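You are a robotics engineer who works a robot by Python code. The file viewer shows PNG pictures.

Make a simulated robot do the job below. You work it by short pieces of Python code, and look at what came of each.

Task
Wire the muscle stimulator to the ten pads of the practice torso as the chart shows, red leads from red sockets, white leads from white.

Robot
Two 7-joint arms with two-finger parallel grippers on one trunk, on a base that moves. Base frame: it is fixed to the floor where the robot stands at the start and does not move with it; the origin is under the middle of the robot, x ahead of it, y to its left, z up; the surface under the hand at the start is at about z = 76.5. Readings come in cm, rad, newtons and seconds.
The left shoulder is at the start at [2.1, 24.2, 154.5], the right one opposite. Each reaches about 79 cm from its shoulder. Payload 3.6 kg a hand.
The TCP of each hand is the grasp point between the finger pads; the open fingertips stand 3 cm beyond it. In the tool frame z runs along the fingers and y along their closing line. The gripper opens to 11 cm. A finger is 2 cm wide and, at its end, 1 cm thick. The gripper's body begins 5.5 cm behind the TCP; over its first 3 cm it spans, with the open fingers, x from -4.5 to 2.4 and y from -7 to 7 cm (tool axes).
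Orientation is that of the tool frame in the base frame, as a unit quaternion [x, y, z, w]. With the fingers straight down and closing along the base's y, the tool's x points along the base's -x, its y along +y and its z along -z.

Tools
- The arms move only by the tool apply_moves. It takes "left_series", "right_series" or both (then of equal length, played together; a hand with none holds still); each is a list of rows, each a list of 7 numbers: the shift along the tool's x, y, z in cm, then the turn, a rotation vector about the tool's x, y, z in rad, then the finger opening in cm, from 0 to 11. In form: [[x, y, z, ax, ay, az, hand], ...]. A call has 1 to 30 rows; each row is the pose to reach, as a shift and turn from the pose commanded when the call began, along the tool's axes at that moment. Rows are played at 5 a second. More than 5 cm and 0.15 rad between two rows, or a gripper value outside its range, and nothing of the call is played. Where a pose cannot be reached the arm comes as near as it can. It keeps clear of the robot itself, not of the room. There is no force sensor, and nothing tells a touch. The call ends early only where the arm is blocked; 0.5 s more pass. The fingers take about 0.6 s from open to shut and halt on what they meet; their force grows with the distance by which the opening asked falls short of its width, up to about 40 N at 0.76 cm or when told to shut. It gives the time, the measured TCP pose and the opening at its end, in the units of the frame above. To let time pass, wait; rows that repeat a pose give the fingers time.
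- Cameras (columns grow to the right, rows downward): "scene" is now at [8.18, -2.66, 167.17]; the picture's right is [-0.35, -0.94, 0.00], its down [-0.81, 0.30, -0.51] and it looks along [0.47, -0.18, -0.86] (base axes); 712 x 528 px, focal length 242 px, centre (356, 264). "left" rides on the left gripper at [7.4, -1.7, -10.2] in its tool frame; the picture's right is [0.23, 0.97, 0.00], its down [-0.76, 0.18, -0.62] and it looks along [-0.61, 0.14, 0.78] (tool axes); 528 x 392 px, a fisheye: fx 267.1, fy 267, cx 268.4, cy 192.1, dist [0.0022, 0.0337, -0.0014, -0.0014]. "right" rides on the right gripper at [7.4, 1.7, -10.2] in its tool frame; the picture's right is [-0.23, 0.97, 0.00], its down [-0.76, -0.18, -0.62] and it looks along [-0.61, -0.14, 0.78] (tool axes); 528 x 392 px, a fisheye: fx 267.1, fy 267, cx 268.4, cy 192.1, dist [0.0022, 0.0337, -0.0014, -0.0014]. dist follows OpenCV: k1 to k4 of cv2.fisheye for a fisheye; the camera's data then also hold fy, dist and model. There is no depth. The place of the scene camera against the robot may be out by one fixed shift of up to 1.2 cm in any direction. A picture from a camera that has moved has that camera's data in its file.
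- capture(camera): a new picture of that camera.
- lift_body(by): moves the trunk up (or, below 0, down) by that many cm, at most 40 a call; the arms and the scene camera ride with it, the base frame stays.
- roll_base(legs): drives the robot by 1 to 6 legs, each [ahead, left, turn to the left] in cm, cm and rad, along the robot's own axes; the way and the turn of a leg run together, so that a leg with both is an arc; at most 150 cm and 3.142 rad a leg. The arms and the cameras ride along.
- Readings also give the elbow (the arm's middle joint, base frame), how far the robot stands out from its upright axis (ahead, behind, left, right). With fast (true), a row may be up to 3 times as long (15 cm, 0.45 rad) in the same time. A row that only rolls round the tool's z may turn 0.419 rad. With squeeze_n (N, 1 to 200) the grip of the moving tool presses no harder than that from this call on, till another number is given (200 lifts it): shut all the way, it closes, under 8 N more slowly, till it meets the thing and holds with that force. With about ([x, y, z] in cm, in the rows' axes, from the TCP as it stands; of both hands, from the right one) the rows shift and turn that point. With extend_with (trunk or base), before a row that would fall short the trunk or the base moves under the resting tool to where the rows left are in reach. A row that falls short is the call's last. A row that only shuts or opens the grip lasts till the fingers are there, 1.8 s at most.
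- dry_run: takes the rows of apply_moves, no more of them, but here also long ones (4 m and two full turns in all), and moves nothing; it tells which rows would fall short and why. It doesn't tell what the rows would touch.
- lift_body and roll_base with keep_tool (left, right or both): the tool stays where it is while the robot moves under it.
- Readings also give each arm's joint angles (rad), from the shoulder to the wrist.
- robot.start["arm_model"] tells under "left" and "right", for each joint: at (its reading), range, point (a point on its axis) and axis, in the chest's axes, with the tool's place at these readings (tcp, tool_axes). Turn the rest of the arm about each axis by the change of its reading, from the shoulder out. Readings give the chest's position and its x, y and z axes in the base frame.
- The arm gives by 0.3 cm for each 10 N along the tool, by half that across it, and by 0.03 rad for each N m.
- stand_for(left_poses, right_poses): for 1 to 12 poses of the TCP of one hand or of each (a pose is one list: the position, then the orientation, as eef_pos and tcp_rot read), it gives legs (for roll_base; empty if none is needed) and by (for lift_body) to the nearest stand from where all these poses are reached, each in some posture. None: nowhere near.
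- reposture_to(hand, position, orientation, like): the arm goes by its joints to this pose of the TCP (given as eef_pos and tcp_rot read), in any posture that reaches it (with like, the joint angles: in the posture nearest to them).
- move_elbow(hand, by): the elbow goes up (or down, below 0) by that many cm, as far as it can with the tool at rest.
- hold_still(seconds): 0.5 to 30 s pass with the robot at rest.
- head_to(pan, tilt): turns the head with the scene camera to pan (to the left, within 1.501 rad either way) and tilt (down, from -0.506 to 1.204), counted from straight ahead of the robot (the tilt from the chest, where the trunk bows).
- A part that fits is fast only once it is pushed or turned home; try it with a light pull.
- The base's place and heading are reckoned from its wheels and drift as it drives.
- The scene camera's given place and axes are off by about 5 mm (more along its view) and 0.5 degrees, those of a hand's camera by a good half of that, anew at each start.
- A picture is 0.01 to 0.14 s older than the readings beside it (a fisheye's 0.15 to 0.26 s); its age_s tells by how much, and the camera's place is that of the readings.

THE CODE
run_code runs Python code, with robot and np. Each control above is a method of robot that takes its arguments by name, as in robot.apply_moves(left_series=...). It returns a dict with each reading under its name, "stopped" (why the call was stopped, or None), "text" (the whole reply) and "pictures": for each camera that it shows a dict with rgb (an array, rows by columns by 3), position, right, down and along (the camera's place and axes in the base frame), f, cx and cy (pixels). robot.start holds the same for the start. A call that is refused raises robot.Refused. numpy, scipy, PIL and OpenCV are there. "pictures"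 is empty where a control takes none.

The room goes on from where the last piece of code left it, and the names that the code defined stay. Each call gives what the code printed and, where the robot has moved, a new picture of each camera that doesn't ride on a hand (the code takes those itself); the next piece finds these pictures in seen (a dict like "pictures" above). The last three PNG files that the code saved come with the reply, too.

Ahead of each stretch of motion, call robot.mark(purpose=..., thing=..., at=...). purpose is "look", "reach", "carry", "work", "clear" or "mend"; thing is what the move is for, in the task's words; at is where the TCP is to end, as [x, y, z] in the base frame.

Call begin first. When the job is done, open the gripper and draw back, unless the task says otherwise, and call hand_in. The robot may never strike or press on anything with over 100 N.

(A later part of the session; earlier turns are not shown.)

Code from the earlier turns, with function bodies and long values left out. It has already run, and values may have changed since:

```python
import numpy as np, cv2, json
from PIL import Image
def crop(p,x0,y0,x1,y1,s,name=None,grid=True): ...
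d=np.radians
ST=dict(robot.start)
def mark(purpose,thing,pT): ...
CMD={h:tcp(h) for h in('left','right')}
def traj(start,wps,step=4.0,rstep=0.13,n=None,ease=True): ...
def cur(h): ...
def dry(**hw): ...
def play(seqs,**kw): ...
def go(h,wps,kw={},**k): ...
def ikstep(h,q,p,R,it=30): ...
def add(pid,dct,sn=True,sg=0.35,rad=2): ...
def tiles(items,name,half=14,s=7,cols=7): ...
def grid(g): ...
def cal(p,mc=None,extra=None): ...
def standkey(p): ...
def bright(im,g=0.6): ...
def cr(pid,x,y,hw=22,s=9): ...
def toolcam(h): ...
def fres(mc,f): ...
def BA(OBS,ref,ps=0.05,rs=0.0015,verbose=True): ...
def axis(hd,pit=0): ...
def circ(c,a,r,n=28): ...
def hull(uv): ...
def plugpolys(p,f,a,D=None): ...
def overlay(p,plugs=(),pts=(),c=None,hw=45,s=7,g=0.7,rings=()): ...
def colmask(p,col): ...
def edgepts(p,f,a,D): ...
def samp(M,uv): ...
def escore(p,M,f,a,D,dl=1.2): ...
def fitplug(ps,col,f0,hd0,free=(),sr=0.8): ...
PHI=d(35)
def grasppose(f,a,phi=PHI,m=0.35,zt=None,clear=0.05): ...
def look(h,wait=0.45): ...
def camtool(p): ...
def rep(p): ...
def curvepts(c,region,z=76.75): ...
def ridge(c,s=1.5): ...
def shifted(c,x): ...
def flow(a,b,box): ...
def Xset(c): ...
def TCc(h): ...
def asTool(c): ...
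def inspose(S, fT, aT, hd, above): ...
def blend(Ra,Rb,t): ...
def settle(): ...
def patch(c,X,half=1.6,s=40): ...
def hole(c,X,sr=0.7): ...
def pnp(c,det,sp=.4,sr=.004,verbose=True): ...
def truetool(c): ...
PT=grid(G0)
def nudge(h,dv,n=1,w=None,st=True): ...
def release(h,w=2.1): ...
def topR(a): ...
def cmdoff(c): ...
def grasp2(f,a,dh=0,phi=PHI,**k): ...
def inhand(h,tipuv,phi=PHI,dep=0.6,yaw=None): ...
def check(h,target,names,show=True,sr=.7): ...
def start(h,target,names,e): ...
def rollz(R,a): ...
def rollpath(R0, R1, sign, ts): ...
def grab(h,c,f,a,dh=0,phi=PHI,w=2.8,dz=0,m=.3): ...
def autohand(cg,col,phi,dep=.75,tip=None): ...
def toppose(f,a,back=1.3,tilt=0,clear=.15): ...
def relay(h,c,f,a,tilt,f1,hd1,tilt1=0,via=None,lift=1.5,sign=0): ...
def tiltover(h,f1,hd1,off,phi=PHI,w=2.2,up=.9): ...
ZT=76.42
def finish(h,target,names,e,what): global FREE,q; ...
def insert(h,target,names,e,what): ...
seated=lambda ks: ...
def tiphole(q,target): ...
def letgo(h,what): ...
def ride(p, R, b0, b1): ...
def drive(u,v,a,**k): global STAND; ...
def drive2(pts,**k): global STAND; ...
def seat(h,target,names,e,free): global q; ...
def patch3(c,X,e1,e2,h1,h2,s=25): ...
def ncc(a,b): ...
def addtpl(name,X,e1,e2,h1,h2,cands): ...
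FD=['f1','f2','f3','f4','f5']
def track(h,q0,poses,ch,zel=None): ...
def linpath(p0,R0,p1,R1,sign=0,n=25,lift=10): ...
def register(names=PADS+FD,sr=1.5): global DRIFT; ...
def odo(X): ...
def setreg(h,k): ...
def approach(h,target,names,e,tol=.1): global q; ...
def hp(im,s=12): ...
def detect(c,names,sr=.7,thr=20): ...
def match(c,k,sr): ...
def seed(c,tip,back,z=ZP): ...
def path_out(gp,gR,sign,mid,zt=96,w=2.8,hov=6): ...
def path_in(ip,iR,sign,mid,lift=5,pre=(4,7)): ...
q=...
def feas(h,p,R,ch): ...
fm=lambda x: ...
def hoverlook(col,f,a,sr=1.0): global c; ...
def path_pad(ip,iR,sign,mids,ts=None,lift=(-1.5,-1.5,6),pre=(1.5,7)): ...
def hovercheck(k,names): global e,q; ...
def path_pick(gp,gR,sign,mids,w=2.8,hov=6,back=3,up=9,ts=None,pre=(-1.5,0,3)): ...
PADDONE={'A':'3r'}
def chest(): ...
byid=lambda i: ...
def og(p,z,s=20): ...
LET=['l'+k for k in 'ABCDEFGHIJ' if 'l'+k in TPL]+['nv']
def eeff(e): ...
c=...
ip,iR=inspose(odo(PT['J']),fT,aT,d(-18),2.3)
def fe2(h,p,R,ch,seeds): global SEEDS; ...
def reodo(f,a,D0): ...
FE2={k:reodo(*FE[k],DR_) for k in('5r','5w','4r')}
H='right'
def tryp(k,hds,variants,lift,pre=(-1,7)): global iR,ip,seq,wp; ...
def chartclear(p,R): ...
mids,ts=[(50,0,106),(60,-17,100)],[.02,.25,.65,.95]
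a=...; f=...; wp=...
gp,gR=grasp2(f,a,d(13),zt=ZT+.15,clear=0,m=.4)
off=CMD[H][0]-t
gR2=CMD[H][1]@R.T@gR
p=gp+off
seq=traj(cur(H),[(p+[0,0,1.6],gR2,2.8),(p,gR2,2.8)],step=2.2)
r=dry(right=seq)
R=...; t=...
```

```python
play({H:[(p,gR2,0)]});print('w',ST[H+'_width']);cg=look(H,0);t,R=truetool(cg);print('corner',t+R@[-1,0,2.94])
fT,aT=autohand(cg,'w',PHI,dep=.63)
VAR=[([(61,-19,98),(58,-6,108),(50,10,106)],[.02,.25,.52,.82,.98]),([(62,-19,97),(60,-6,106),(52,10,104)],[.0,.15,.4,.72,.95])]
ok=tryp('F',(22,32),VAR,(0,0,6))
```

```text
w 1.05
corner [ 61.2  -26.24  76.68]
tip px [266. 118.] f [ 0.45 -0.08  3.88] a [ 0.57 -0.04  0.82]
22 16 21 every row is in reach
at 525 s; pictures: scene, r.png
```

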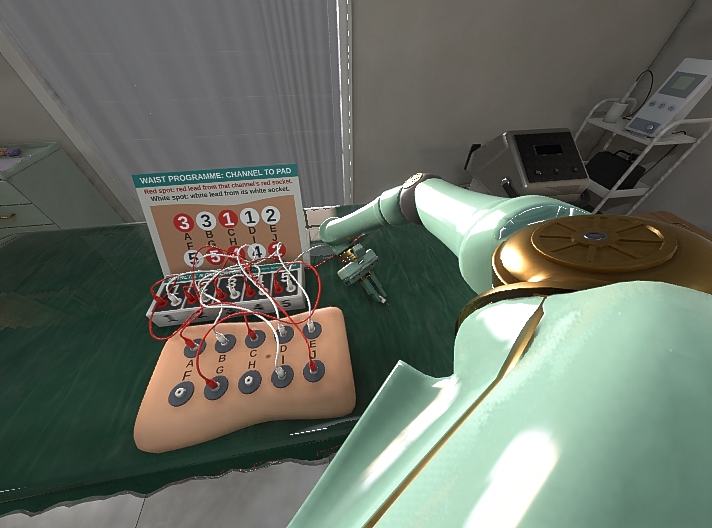

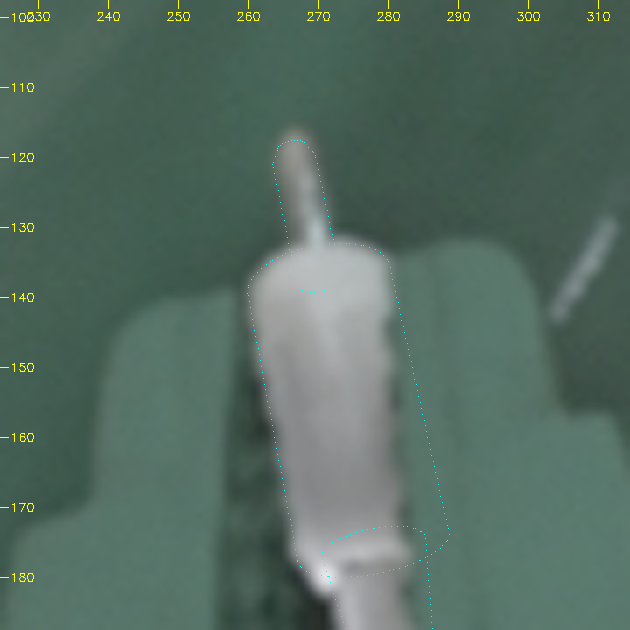

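```python
fT,aT=inhand(H,(267.3,117.3),PHI,.61)
ok=tryp('F',(22,32),VAR,(0,0,6))
if ok:
    mark('carry','white lead from socket 5 to pad F',ip);setreg(H,'F')
    play({H:seq});hovercheck('F',list('FH')+FD+LET)
    s=look('scene',0);Image.fromarray(crop(s,120,200,400,420,5)).save('s.png')
```

```text
22 16 21 every row is in reach
right at [42.26 16.64 90.78] err [ 0.24 -0.33  0.18] rot [ 0.03 -0.06 -0.25] w 1.04 q [ 1.74 -0.03 -1.99  1.75  1.55 -1.81  2.81] elb [ 51.17  -6.35 118.44]
pnp ['F', 'H', 'f4', 'f5', 'lA', 'lC', 'lD', 'lF', 'lH', 'lI', 'nv'] shift [0.02 0.02 0.08] [0.28 0.08 0.13] res [0.24 0.13 0.23 0.07 0.12 0.02 0.12 0.12 0.02 0.36 0.15]
tip-hole [ 0.1  -0.16  2.57] axis [-0.  0. -1.]
at 530 s; pictures: scene, l.png, r.png, s.png
```

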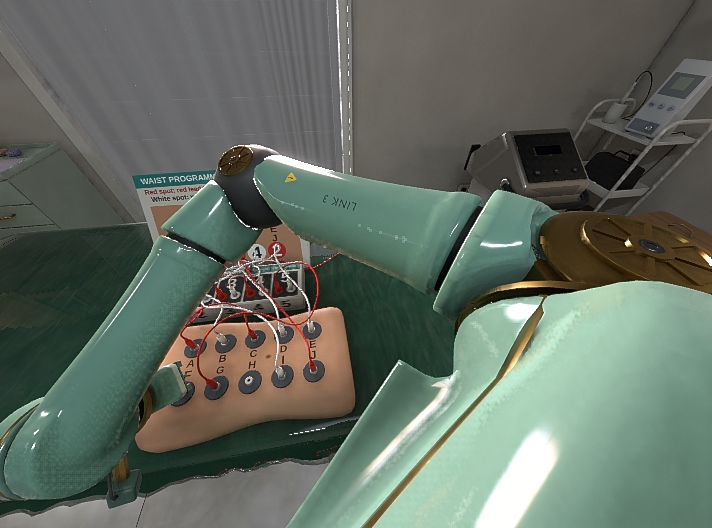

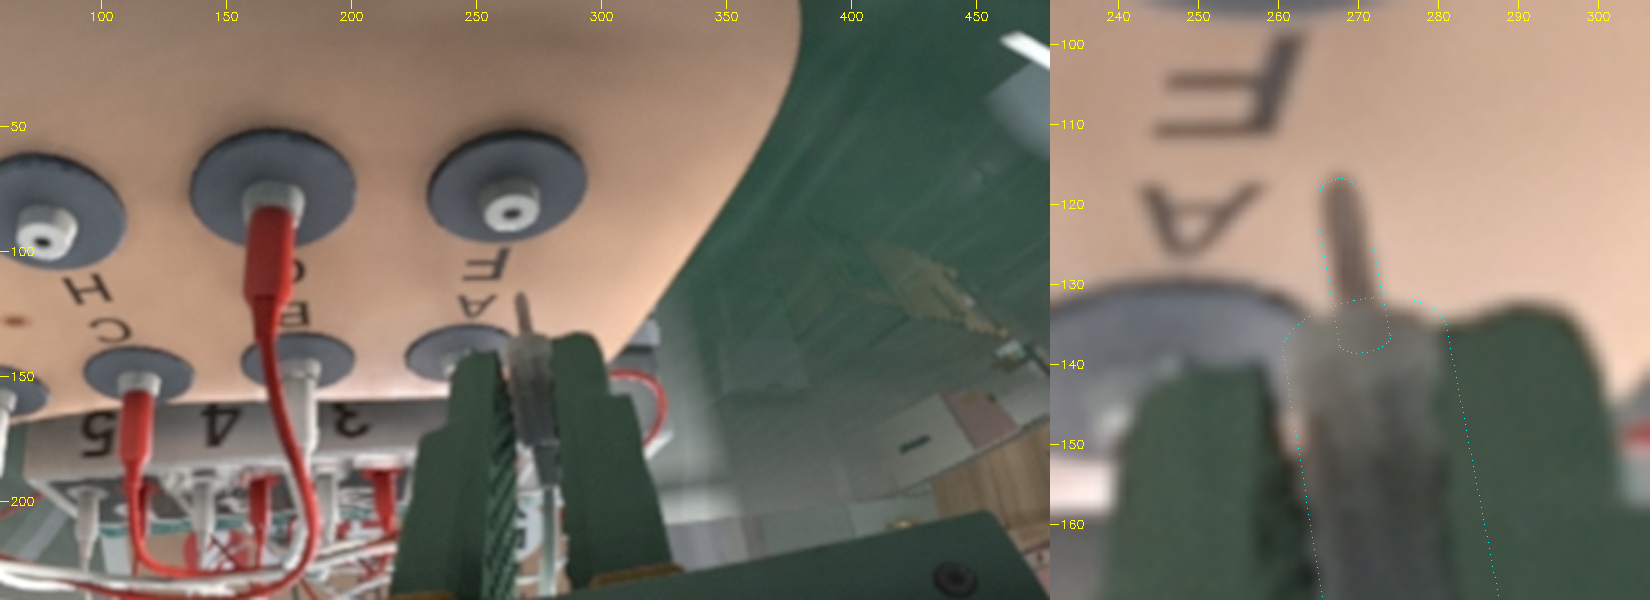

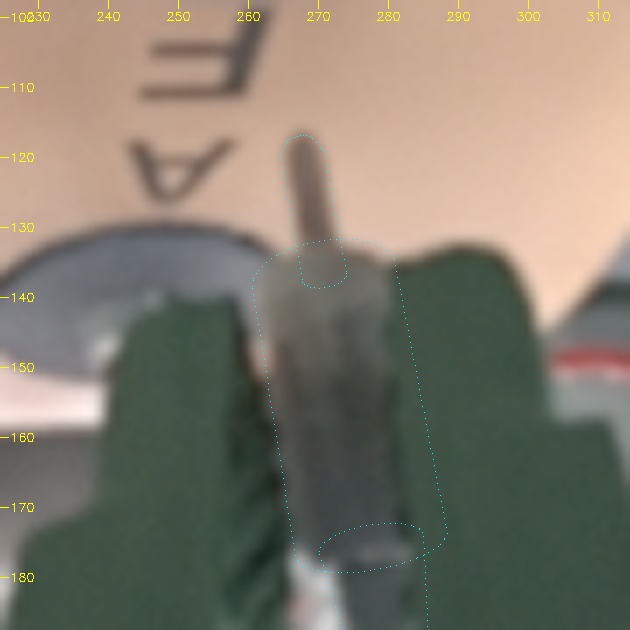

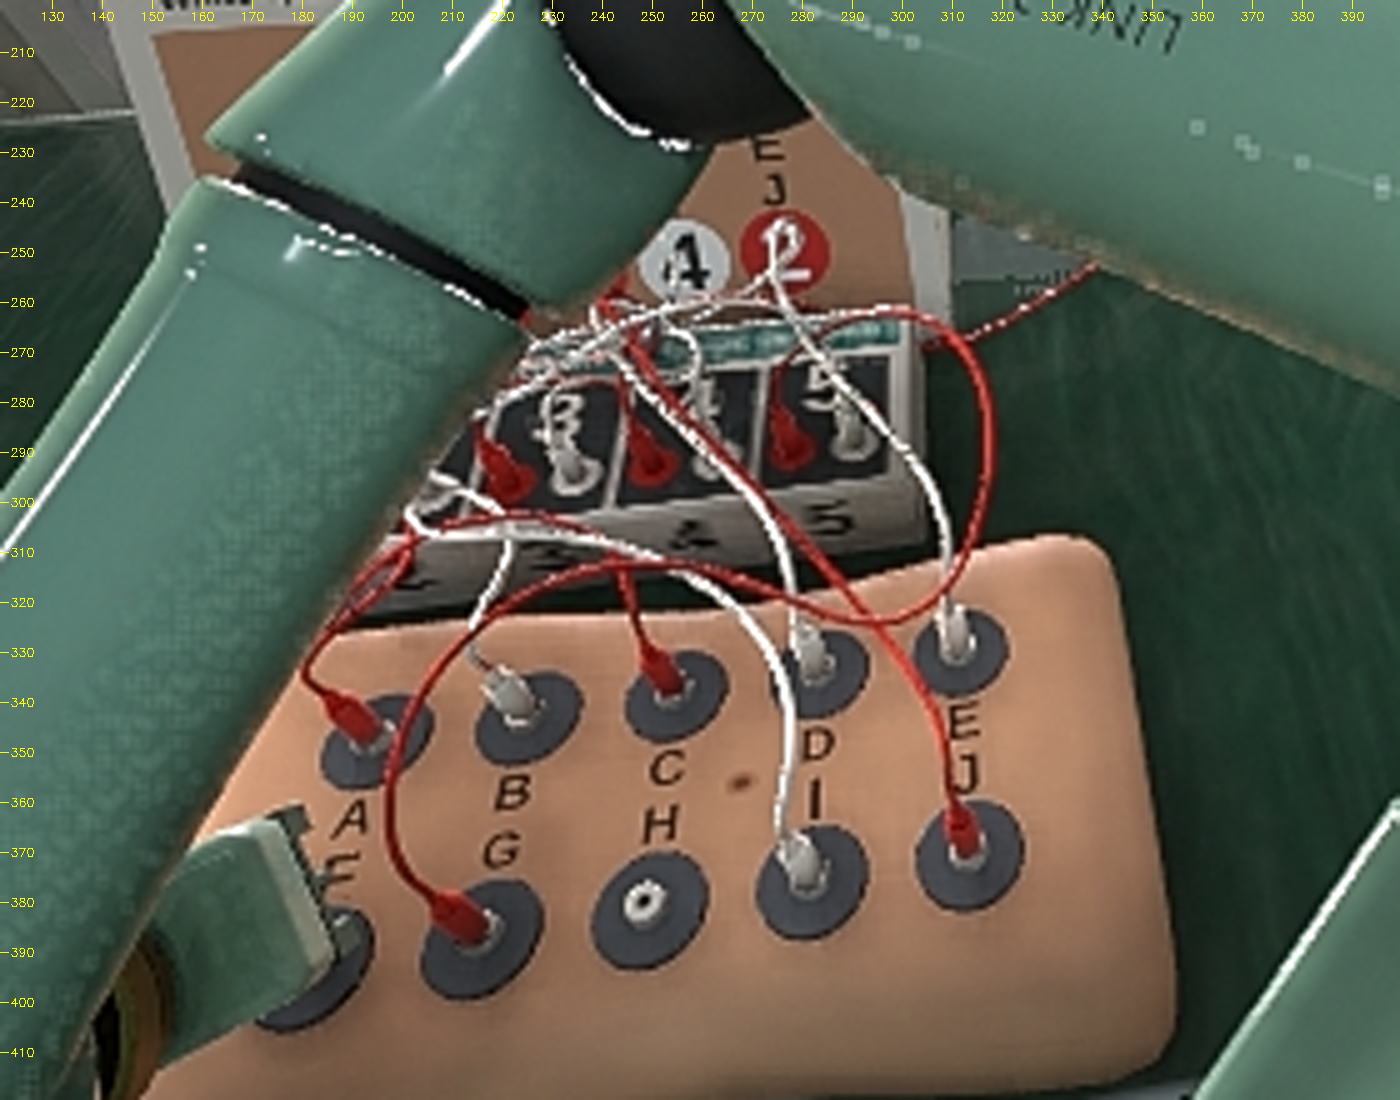

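```python
fT,aT=inhand(H,(267.5,116.6),PHI,.61);e=tiphole(q,'F');print(e)
e,ok=insert(H,'F',list('H')+FD+LET,eeff(e),'white lead into pad F')
```

```text
[ 0.09 -0.14  2.52]
pnp ['H', 'f4', 'lC', 'lD', 'lH', 'lI', 'nv'] shift [-0.1  -0.05 -0.03] [0.06 0.42 0.22] res [0.17 0.42 0.31 0.07 0.15 0.1  0.09]
tip-hole [-0.06 -0.04  0.12] axis [-0.01 -0.   -1.  ]
pnp ['H', 'lC', 'lD', 'lH', 'lI', 'nv'] shift [ 0.17  0.14 -0.04] [0.16 0.06 0.05] res [0.09 0.01 0.11 0.05 0.22 0.14]
tip-hole [ 0.03  0.05 -0.53] axis [-0.  0. -1.]
pnp ['H', 'lC', 'lD', 'lH', 'lI', 'nv'] shift [-0.03  0.06 -0.11] [0.12 0.08 0.06] res [0.09 0.07 0.11 0.12 0.16 0.1 ]
tip-hole [ 0.04  0.05 -1.47] axis [ 0.01  0.   -1.  ]
pressed: depth -1.45 give 0.78
pnp ['H', 'lC', 'lD', 'lH', 'lI', 'nv'] shift [0.06 0.   0.02] [0.16 0.08 0.1 ] res [0.11 0.06 0.11 0.08 0.16 0.13]
tip-hole [ 0.04  0.03 -1.47] axis [-0. -0. -1.]
pulled: depth -1.44 give -0.12
HOLDS
at 535 s; pictures: scene, l.png
```

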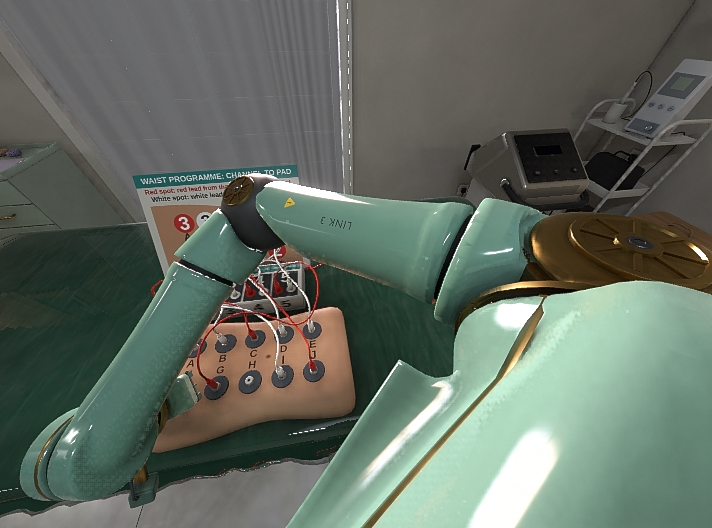

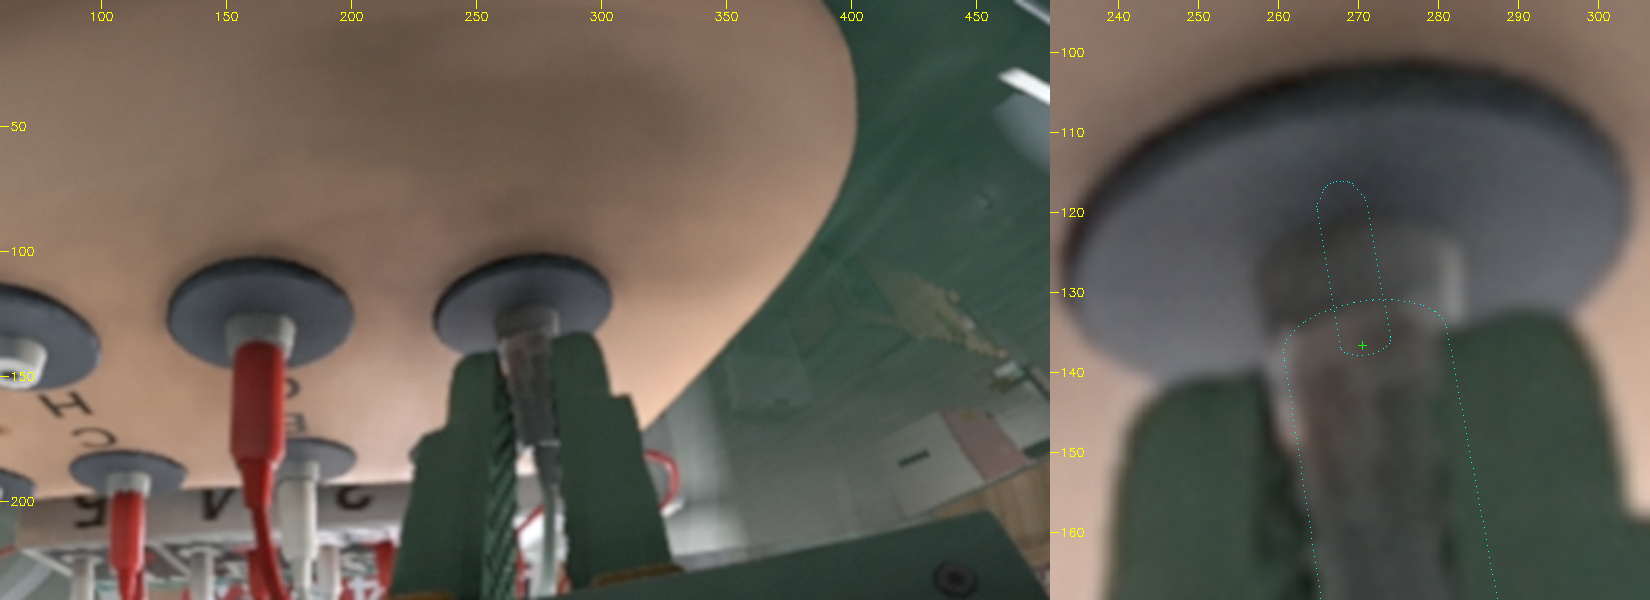

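```python
PADDONE['F']='5w'
f,a=FE2['4r'];gp,gR=grasp2(f,a,d(16));mids,ts=[(51,3,107),(70,-19,102)],[.02,.22,.62,.95]
wp,ro=path_pick(gp,gR,0,mids,back=2,up=13,pre=(-2,.5,3),ts=ts)
seq=traj(cur(H),wp);r=dry(right=seq);print(np.degrees(ro),len(seq),r[:170],min(chartclear(p,R)[0] for p,R,_ in seq))
print(dry(right=[seq[i] for i in range(0,len(seq),2)]+[seq[-1],(gp,gR,2.8)])[:200])
for hd in (25,32,40):
    ipH,iRH=inspose(odo(PT['H']),fT,aT,d(hd),2.3)
    print(hd,dry(right=traj(cur(H),[(CMD[H][0]+[0,0,12],CMD[H][1],2),(ipH+[0,0,8],iRH,2),(ipH-[0,0,4.5],iRH,2)]))[:200])
```

```text
-135.0875848736638 26 every row is in reach 15.3
every row is in reach
25 right hand would fall short: row 9, 10, 11, 12, 13 (row 9: joint 7 at its end (1 is at the shoulder); short by 0.5 cm and 0.0 rad; another posture of the arm reaches the last pose; with extend_with th
32 every row is in reach
40 every row is in reach
at 535 s; pictures: scene
```

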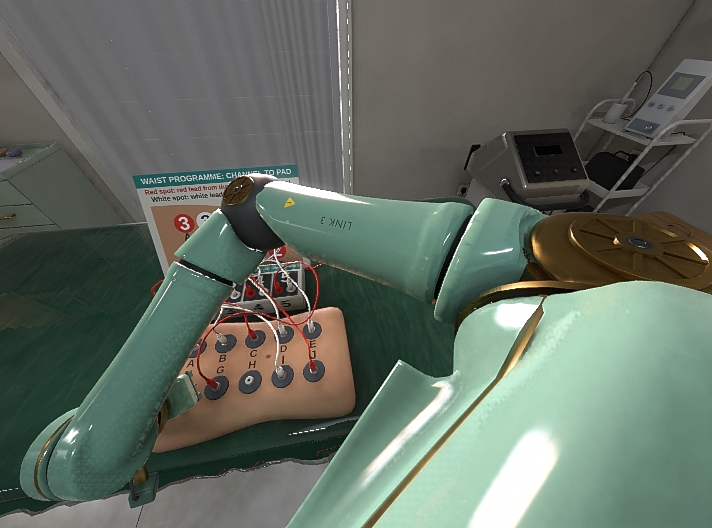

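```python
letgo(H,'white lead in pad F');mark('reach','free plug of the red lead from socket 4',gp)
wp,ro=path_pick(gp,gR,0,mids,back=2,up=13,pre=(-2,.5,3),ts=ts)
go(H,wp);f,a=hoverlook('r',f,a)
s=look('scene',0);Image.fromarray(crop(s,120,180,420,420,5)).save('s.png')
```

```text
right at [ 92.75 -31.84  84.92] err [ 0.37 -0.27 -0.06] rot [-0.14 -0.25  0.01] w 2.8 q [ 1.42  0.95 -1.97  0.95  1.01 -1.25 -0.8 ] elb [ 59.91 -34.85 111.94]
plug [ 94.2  -33.94  77.03] hd -58.4 pit 0.0 score 0.6 {}
at 542 s; pictures: scene, l.png, s.png
```

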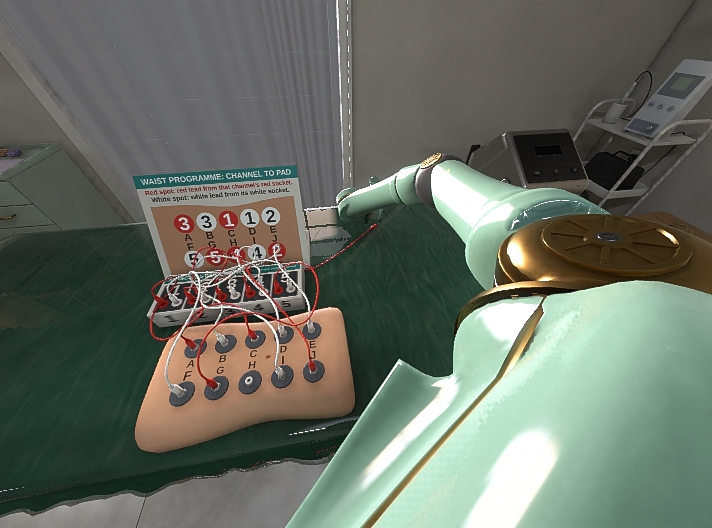

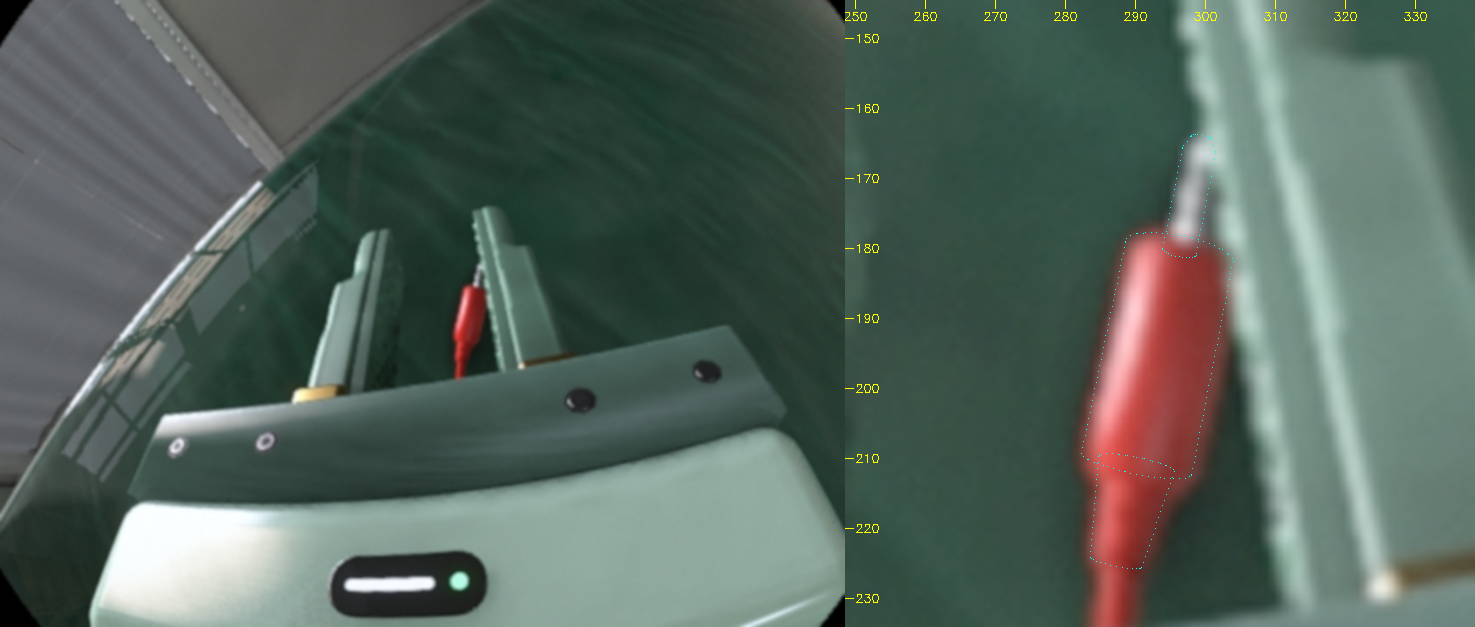

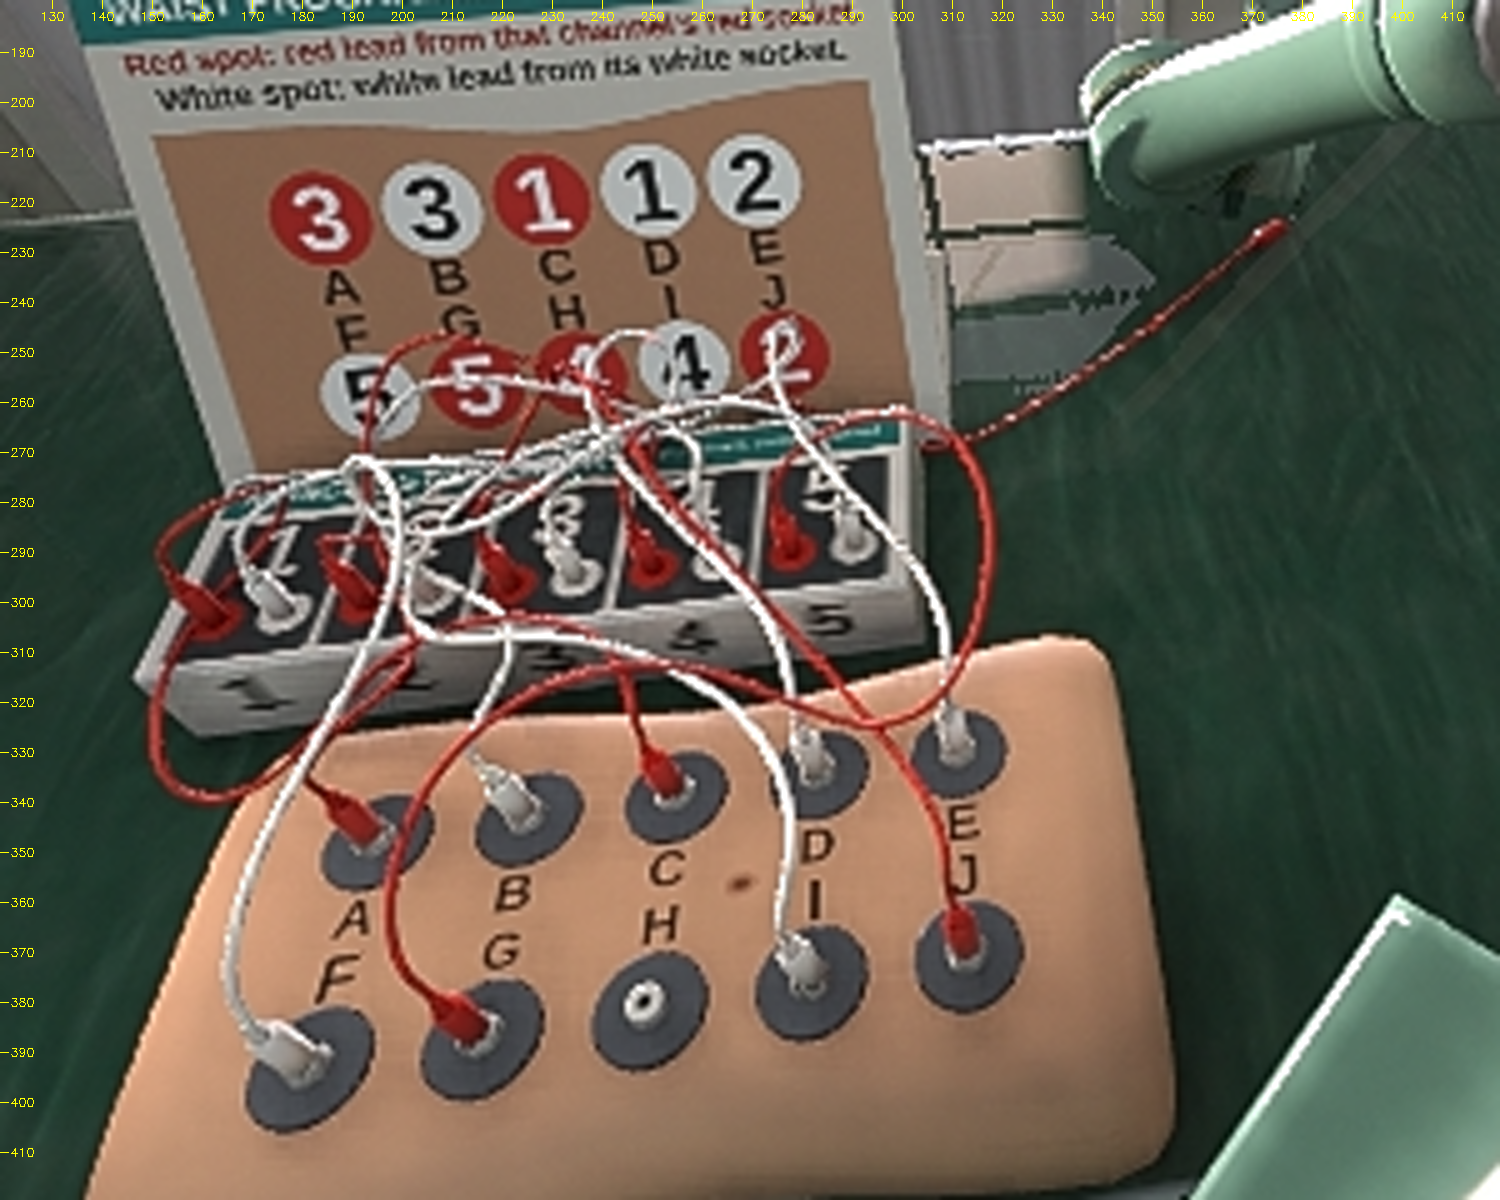

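```python
cg=grab(H,c,f,a,dh=d(12),dz=.15,m=.42)
fT,aT=autohand(cg,'r',PHI,dep=.61)
VAR=[([(80,-22,96),(66,-3,109),(53,4,106)],[.02,.25,.58,.85,.98]),([(80,-22,96),(67,-3,107),(54,4,104)],[.0,.15,.45,.75,.95])]
ok=tryp('H',(35,42),VAR,(-2.5,2,6),pre=(0,8))
print(min(chartclear(p,R)[0] for p,R,_ in seq))
if ok and abs(ST['right_width']-1.03)<.08:
    mark('carry','red lead from socket 4 to pad H',ip);setreg(H,'H')
    go(H,wp[:3]);settle()
    s=look('scene',0);Image.fromarray(crop(s,120,130,420,370,5)).save('s.png')
    c=look('right',0);Image.fromarray(cv2.resize(c['rgb'],None,fx=2.5,fy=2.5,interpolation=cv2.INTER_CUBIC)).save('l.png')
```

```text
dz [-0.1   0.44  0.11] w 1.01
corner [ 93.2  -32.37  76.77]
tip px [264.6 117. ] f [ 0.5  -0.13  3.98] a [ 0.57 -0.07  0.82]
35 118 25 every row is in reach
12.2
right at [ 66.11  -2.8  109.19] err [0.11 0.2  0.19] rot [-0.02 -0.12  0.02] w 1.01 q [ 2.02  0.83 -1.75  2.    1.97 -2.17  1.24] elb [ 60.48 -30.4  125.34]
at 549 s; pictures: scene, r.png, s.png, l.png
```

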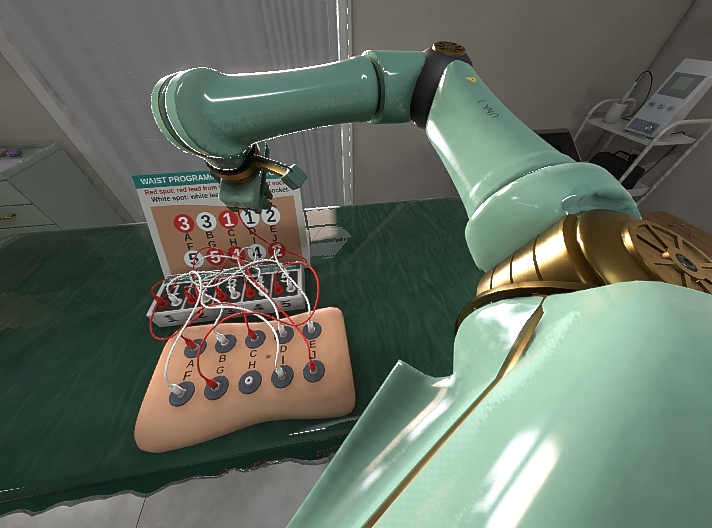

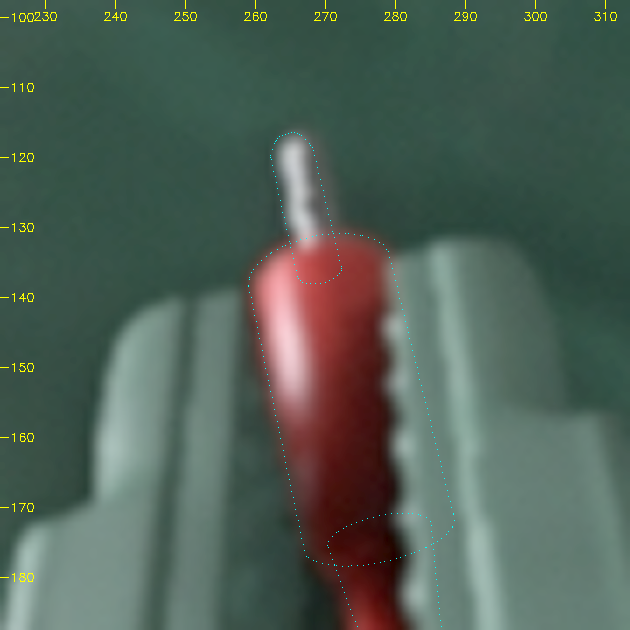

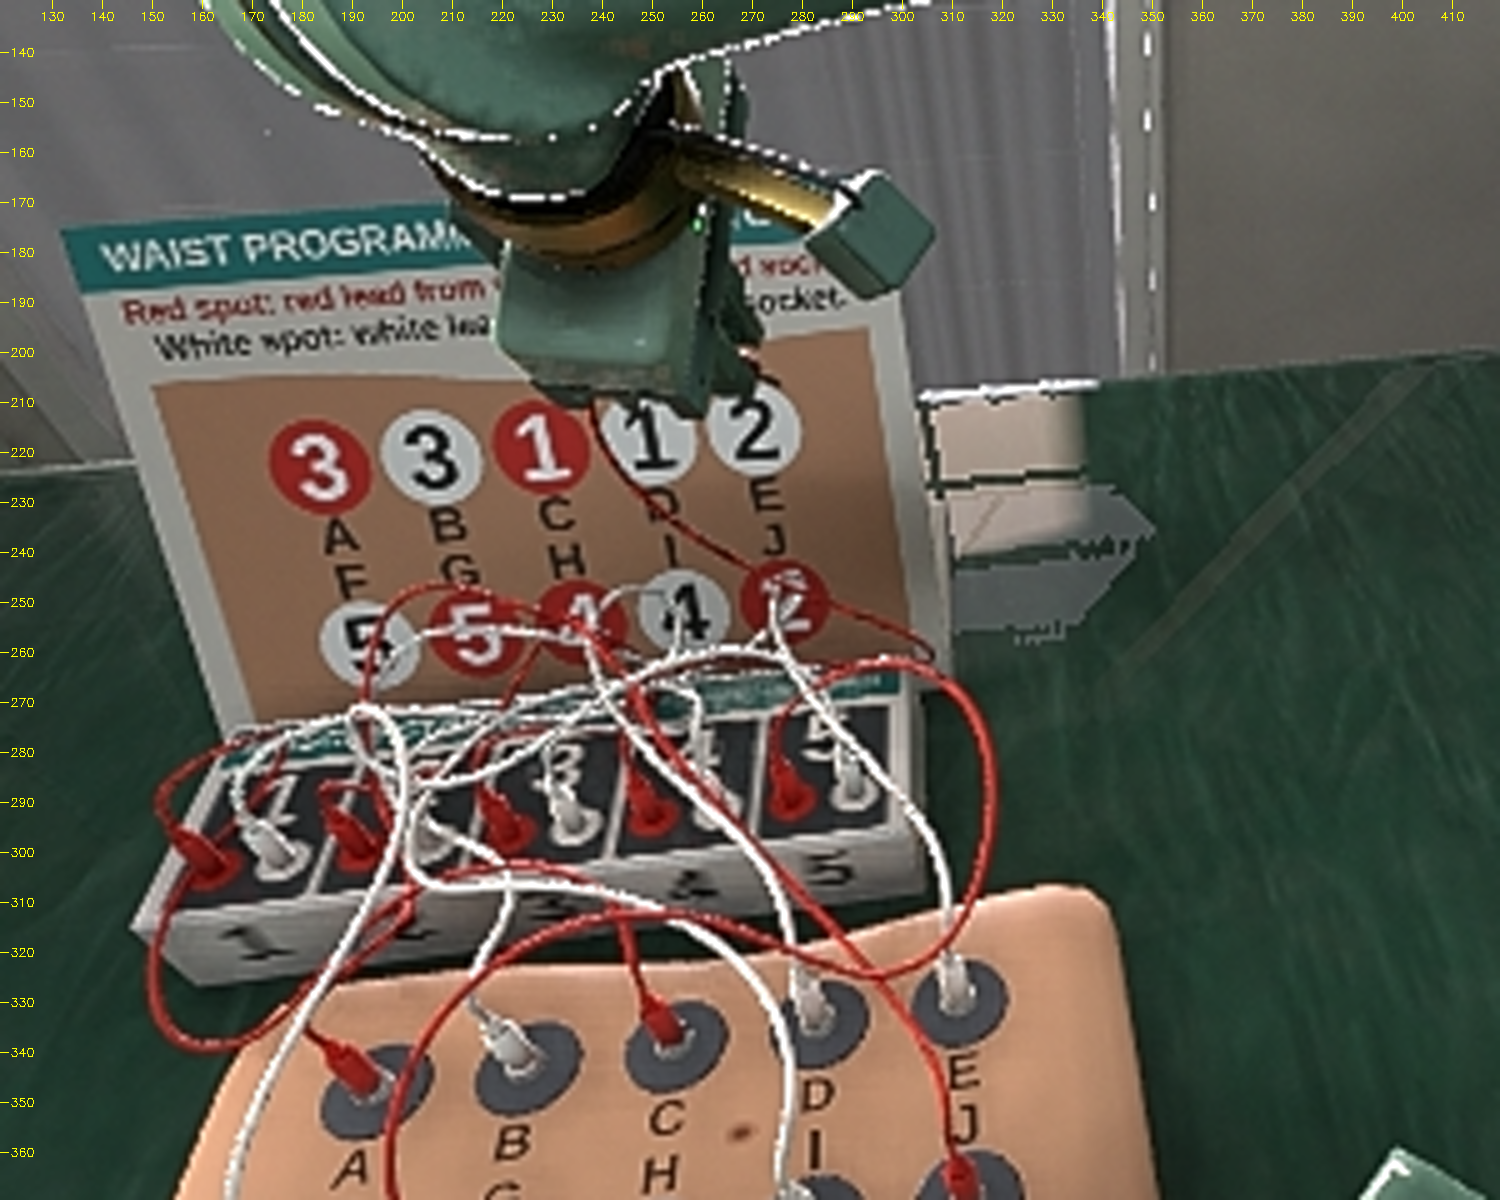

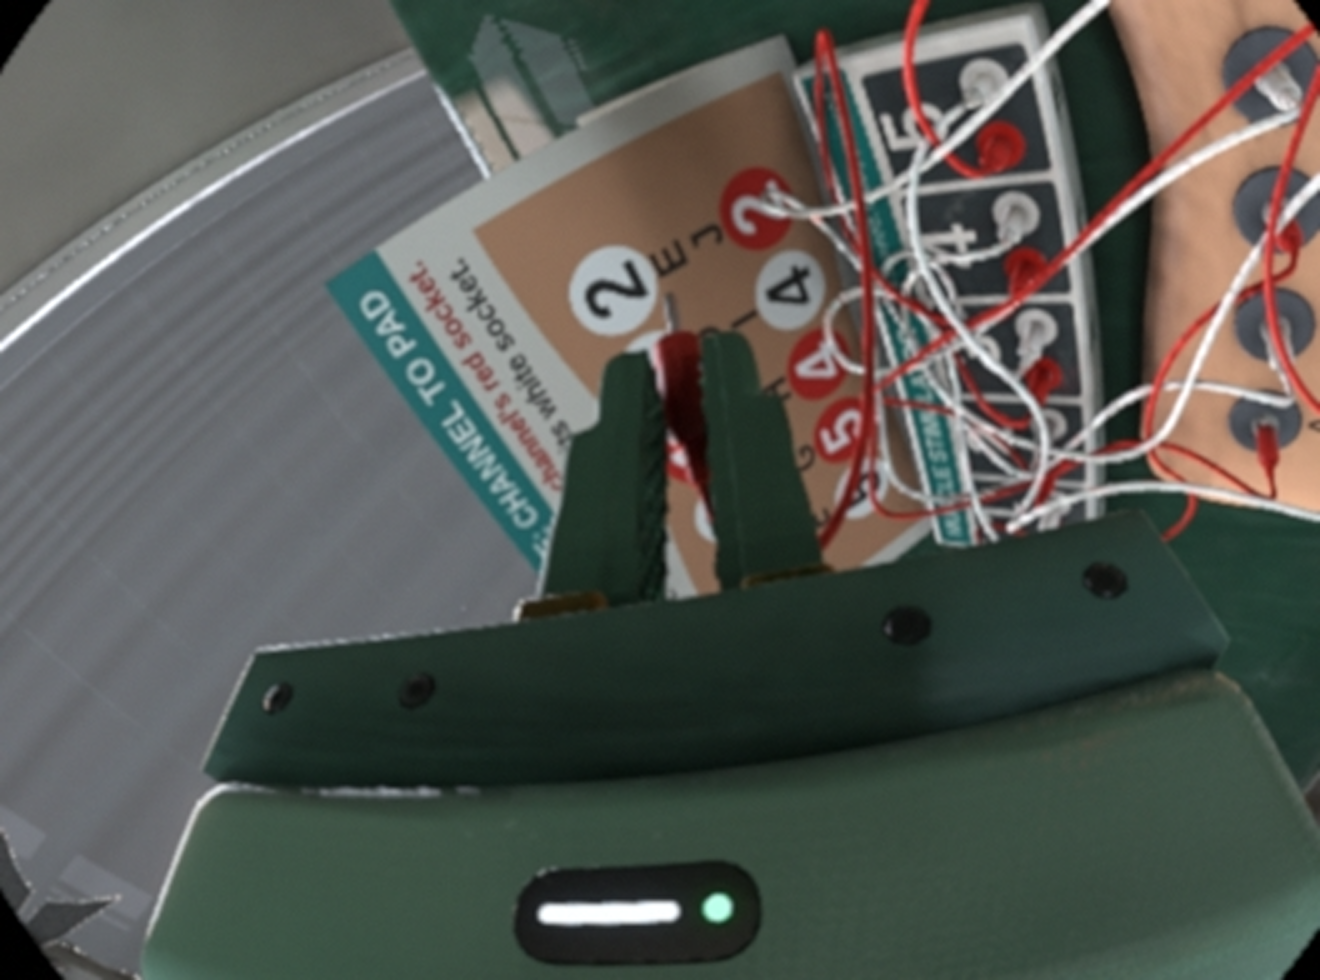

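```python
TOP4=c
fT,aT=inhand(H,(267.0,116.7),PHI,.53)
ip,iR=inspose(odo(PT['H']),fT,aT,d(35),2.3)
wp2=[wp[3],(ip+[0,0,8],iR,0),(ip,iR,0)]
seq=traj(cur(H),wp2,step=3.4);r=dry(right=seq+[(ip-[0,0,4.6],iR,0)]);print(r[:200])
if 'every row' in r:
    play({H:seq});hovercheck('H',list('H')+FD+LET)
    s=look('scene',0);Image.fromarray(crop(s,120,200,400,420,5)).save('s.png')
```

```text
every row is in reach
right at [42.12  4.21 90.51] err [ 0.27  0.06 -0.19] rot [0.08 0.04 0.01] w 1.01 q [ 1.71  0.29 -2.07  2.32  1.33 -1.92  2.9 ] elb [ 57.75 -14.11 117.17]
pnp ['H', 'f4', 'lC', 'lD', 'lE', 'lF', 'lG', 'lH', 'lJ', 'nv'] shift [ 0.2   0.22 -0.05] [0.16 0.16 0.15] res [0.07 0.3  0.07 0.08 0.04 0.09 0.03 0.09 0.06 0.06]
tip-hole [0.2  0.25 2.2 ] axis [-0.  0. -1.]
at 552 s; pictures: scene, l.png, r.png, s.png
```

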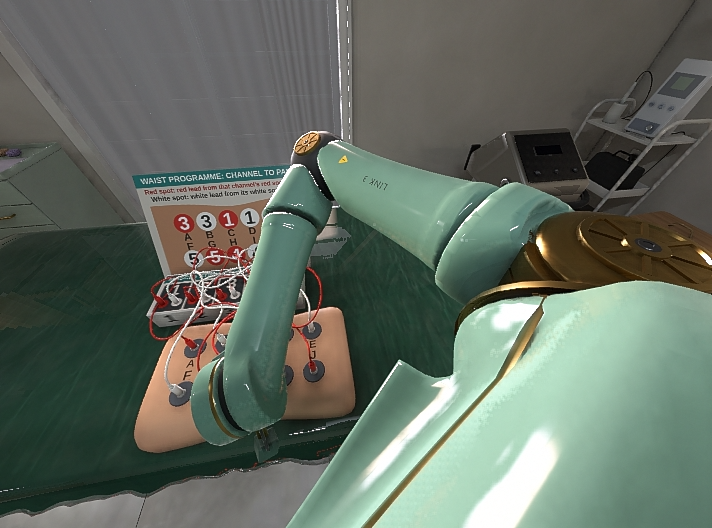

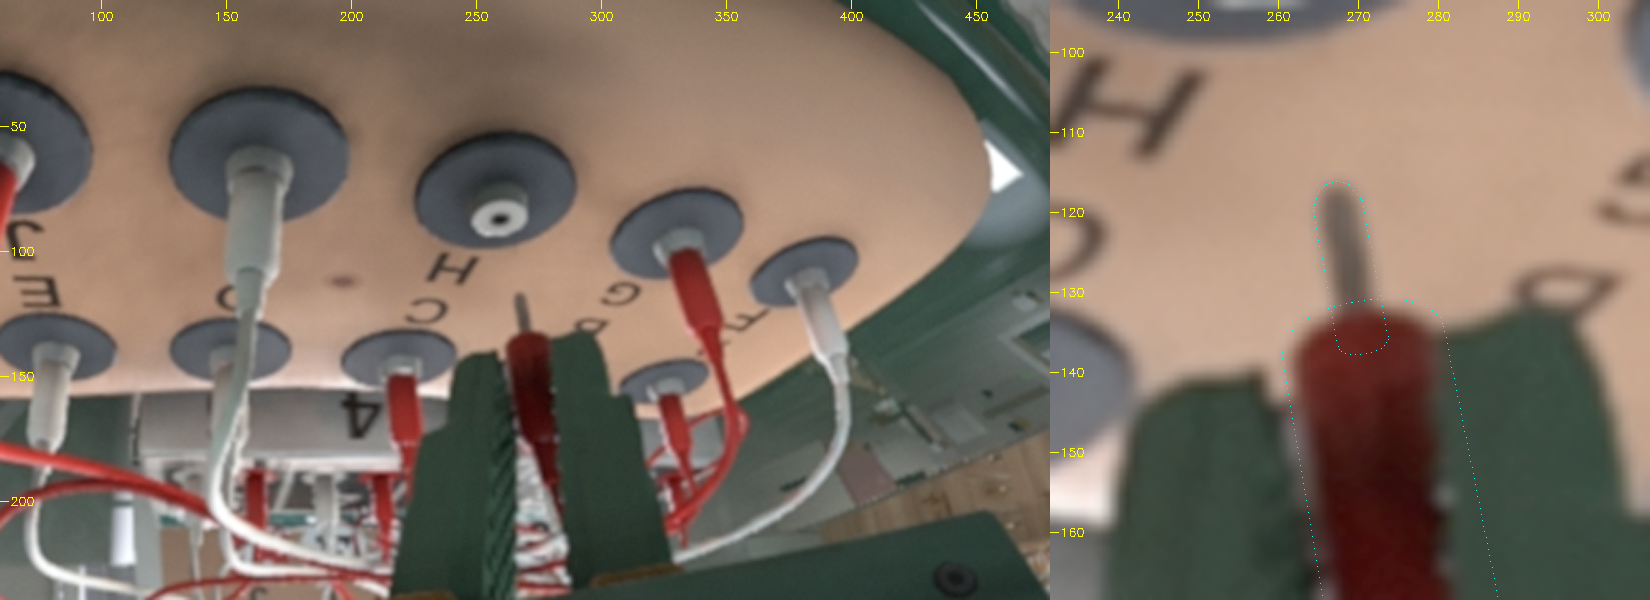

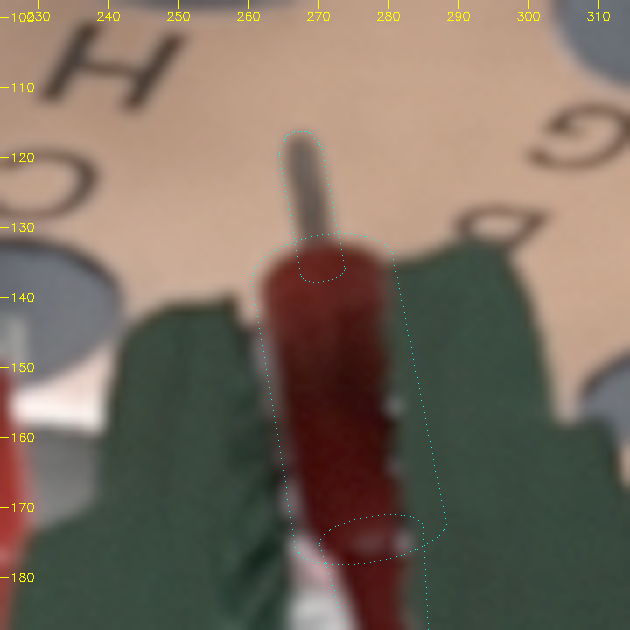

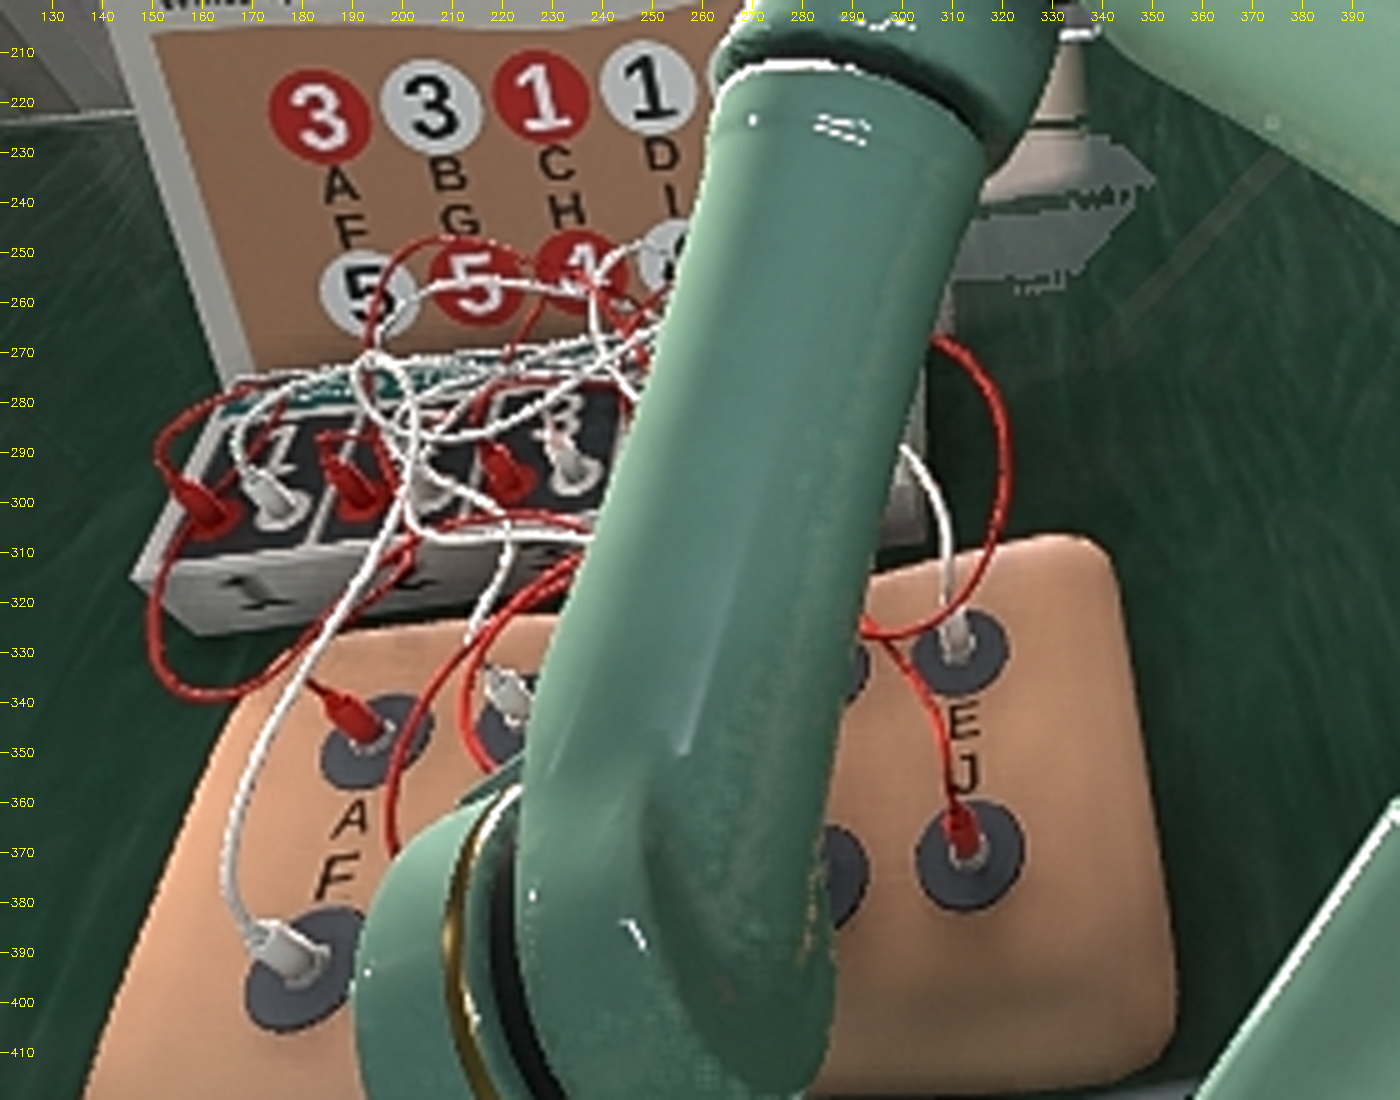

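```python
e,ok=insert(H,'H',FD+LET,eeff(e),'red lead into pad H')
```

```text
pnp ['f4', 'lE', 'lG', 'lH', 'lI', 'lJ', 'nv'] shift [ 0.01 -0.27  0.17] [0.26 0.09 0.21] res [ 0.09  0.26  0.09  0.1  10.33  0.28  0.4 ]
pnp ['f4', 'lE', 'lG', 'lH', 'lJ', 'nv'] shift [-0.01 -0.21  0.16] [0.2  0.06 0.11] res [0.2  0.15 0.11 0.11 0.3  0.23]
tip-hole [ 0.08 -0.17  0.48] axis [-0.  0. -1.]
pnp ['lE', 'lG', 'lI', 'lJ', 'nv'] shift [ 0.03  0.07 -0.19] [0.18 0.08 0.26] res [ 0.17  0.18 10.11  0.26  0.41]
pnp ['lE', 'lG', 'lJ', 'nv'] shift [-0.02  0.19 -0.2 ] [0.03 0.01 0.01] res [0.1  0.05 0.09 0.11]
tip-hole [-0.06 -0.05 -0.58] axis [ 0.01 -0.   -1.  ]
pnp ['lE', 'lI', 'lJ', 'nv'] shift [ 0.02 -0.1   0.02] [0.31 0.1  0.2 ] res [ 0.3  10.6   0.21  0.66]
pnp ['lE', 'lJ', 'nv'] shift [-0.07  0.    0.02] [0.12 0.02 0.03] res [0.24 0.2  0.07]
tip-hole [-0.07 -0.02 -1.4 ] axis [ 0.03  0.01 -1.  ]
pressed: depth -1.44 give 0.79
pnp ['lE', 'lI', 'lJ', 'nv'] shift [ 0.16 -0.22  0.04] [0.28 0.06 0.16] res [0.26 9.87 0.26 0.61]
pnp ['lE', 'lJ', 'nv'] shift [ 0.08 -0.12  0.04] [ 0.09 -0.02  0.01] res [0.21 0.18 0.06]
tip-hole [-0.06 -0.06 -1.41] axis [ 0.01 -0.   -1.  ]
pulled: depth -1.46 give -0.13
HOLDS
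at 557 s; pictures: scene, l.png
```

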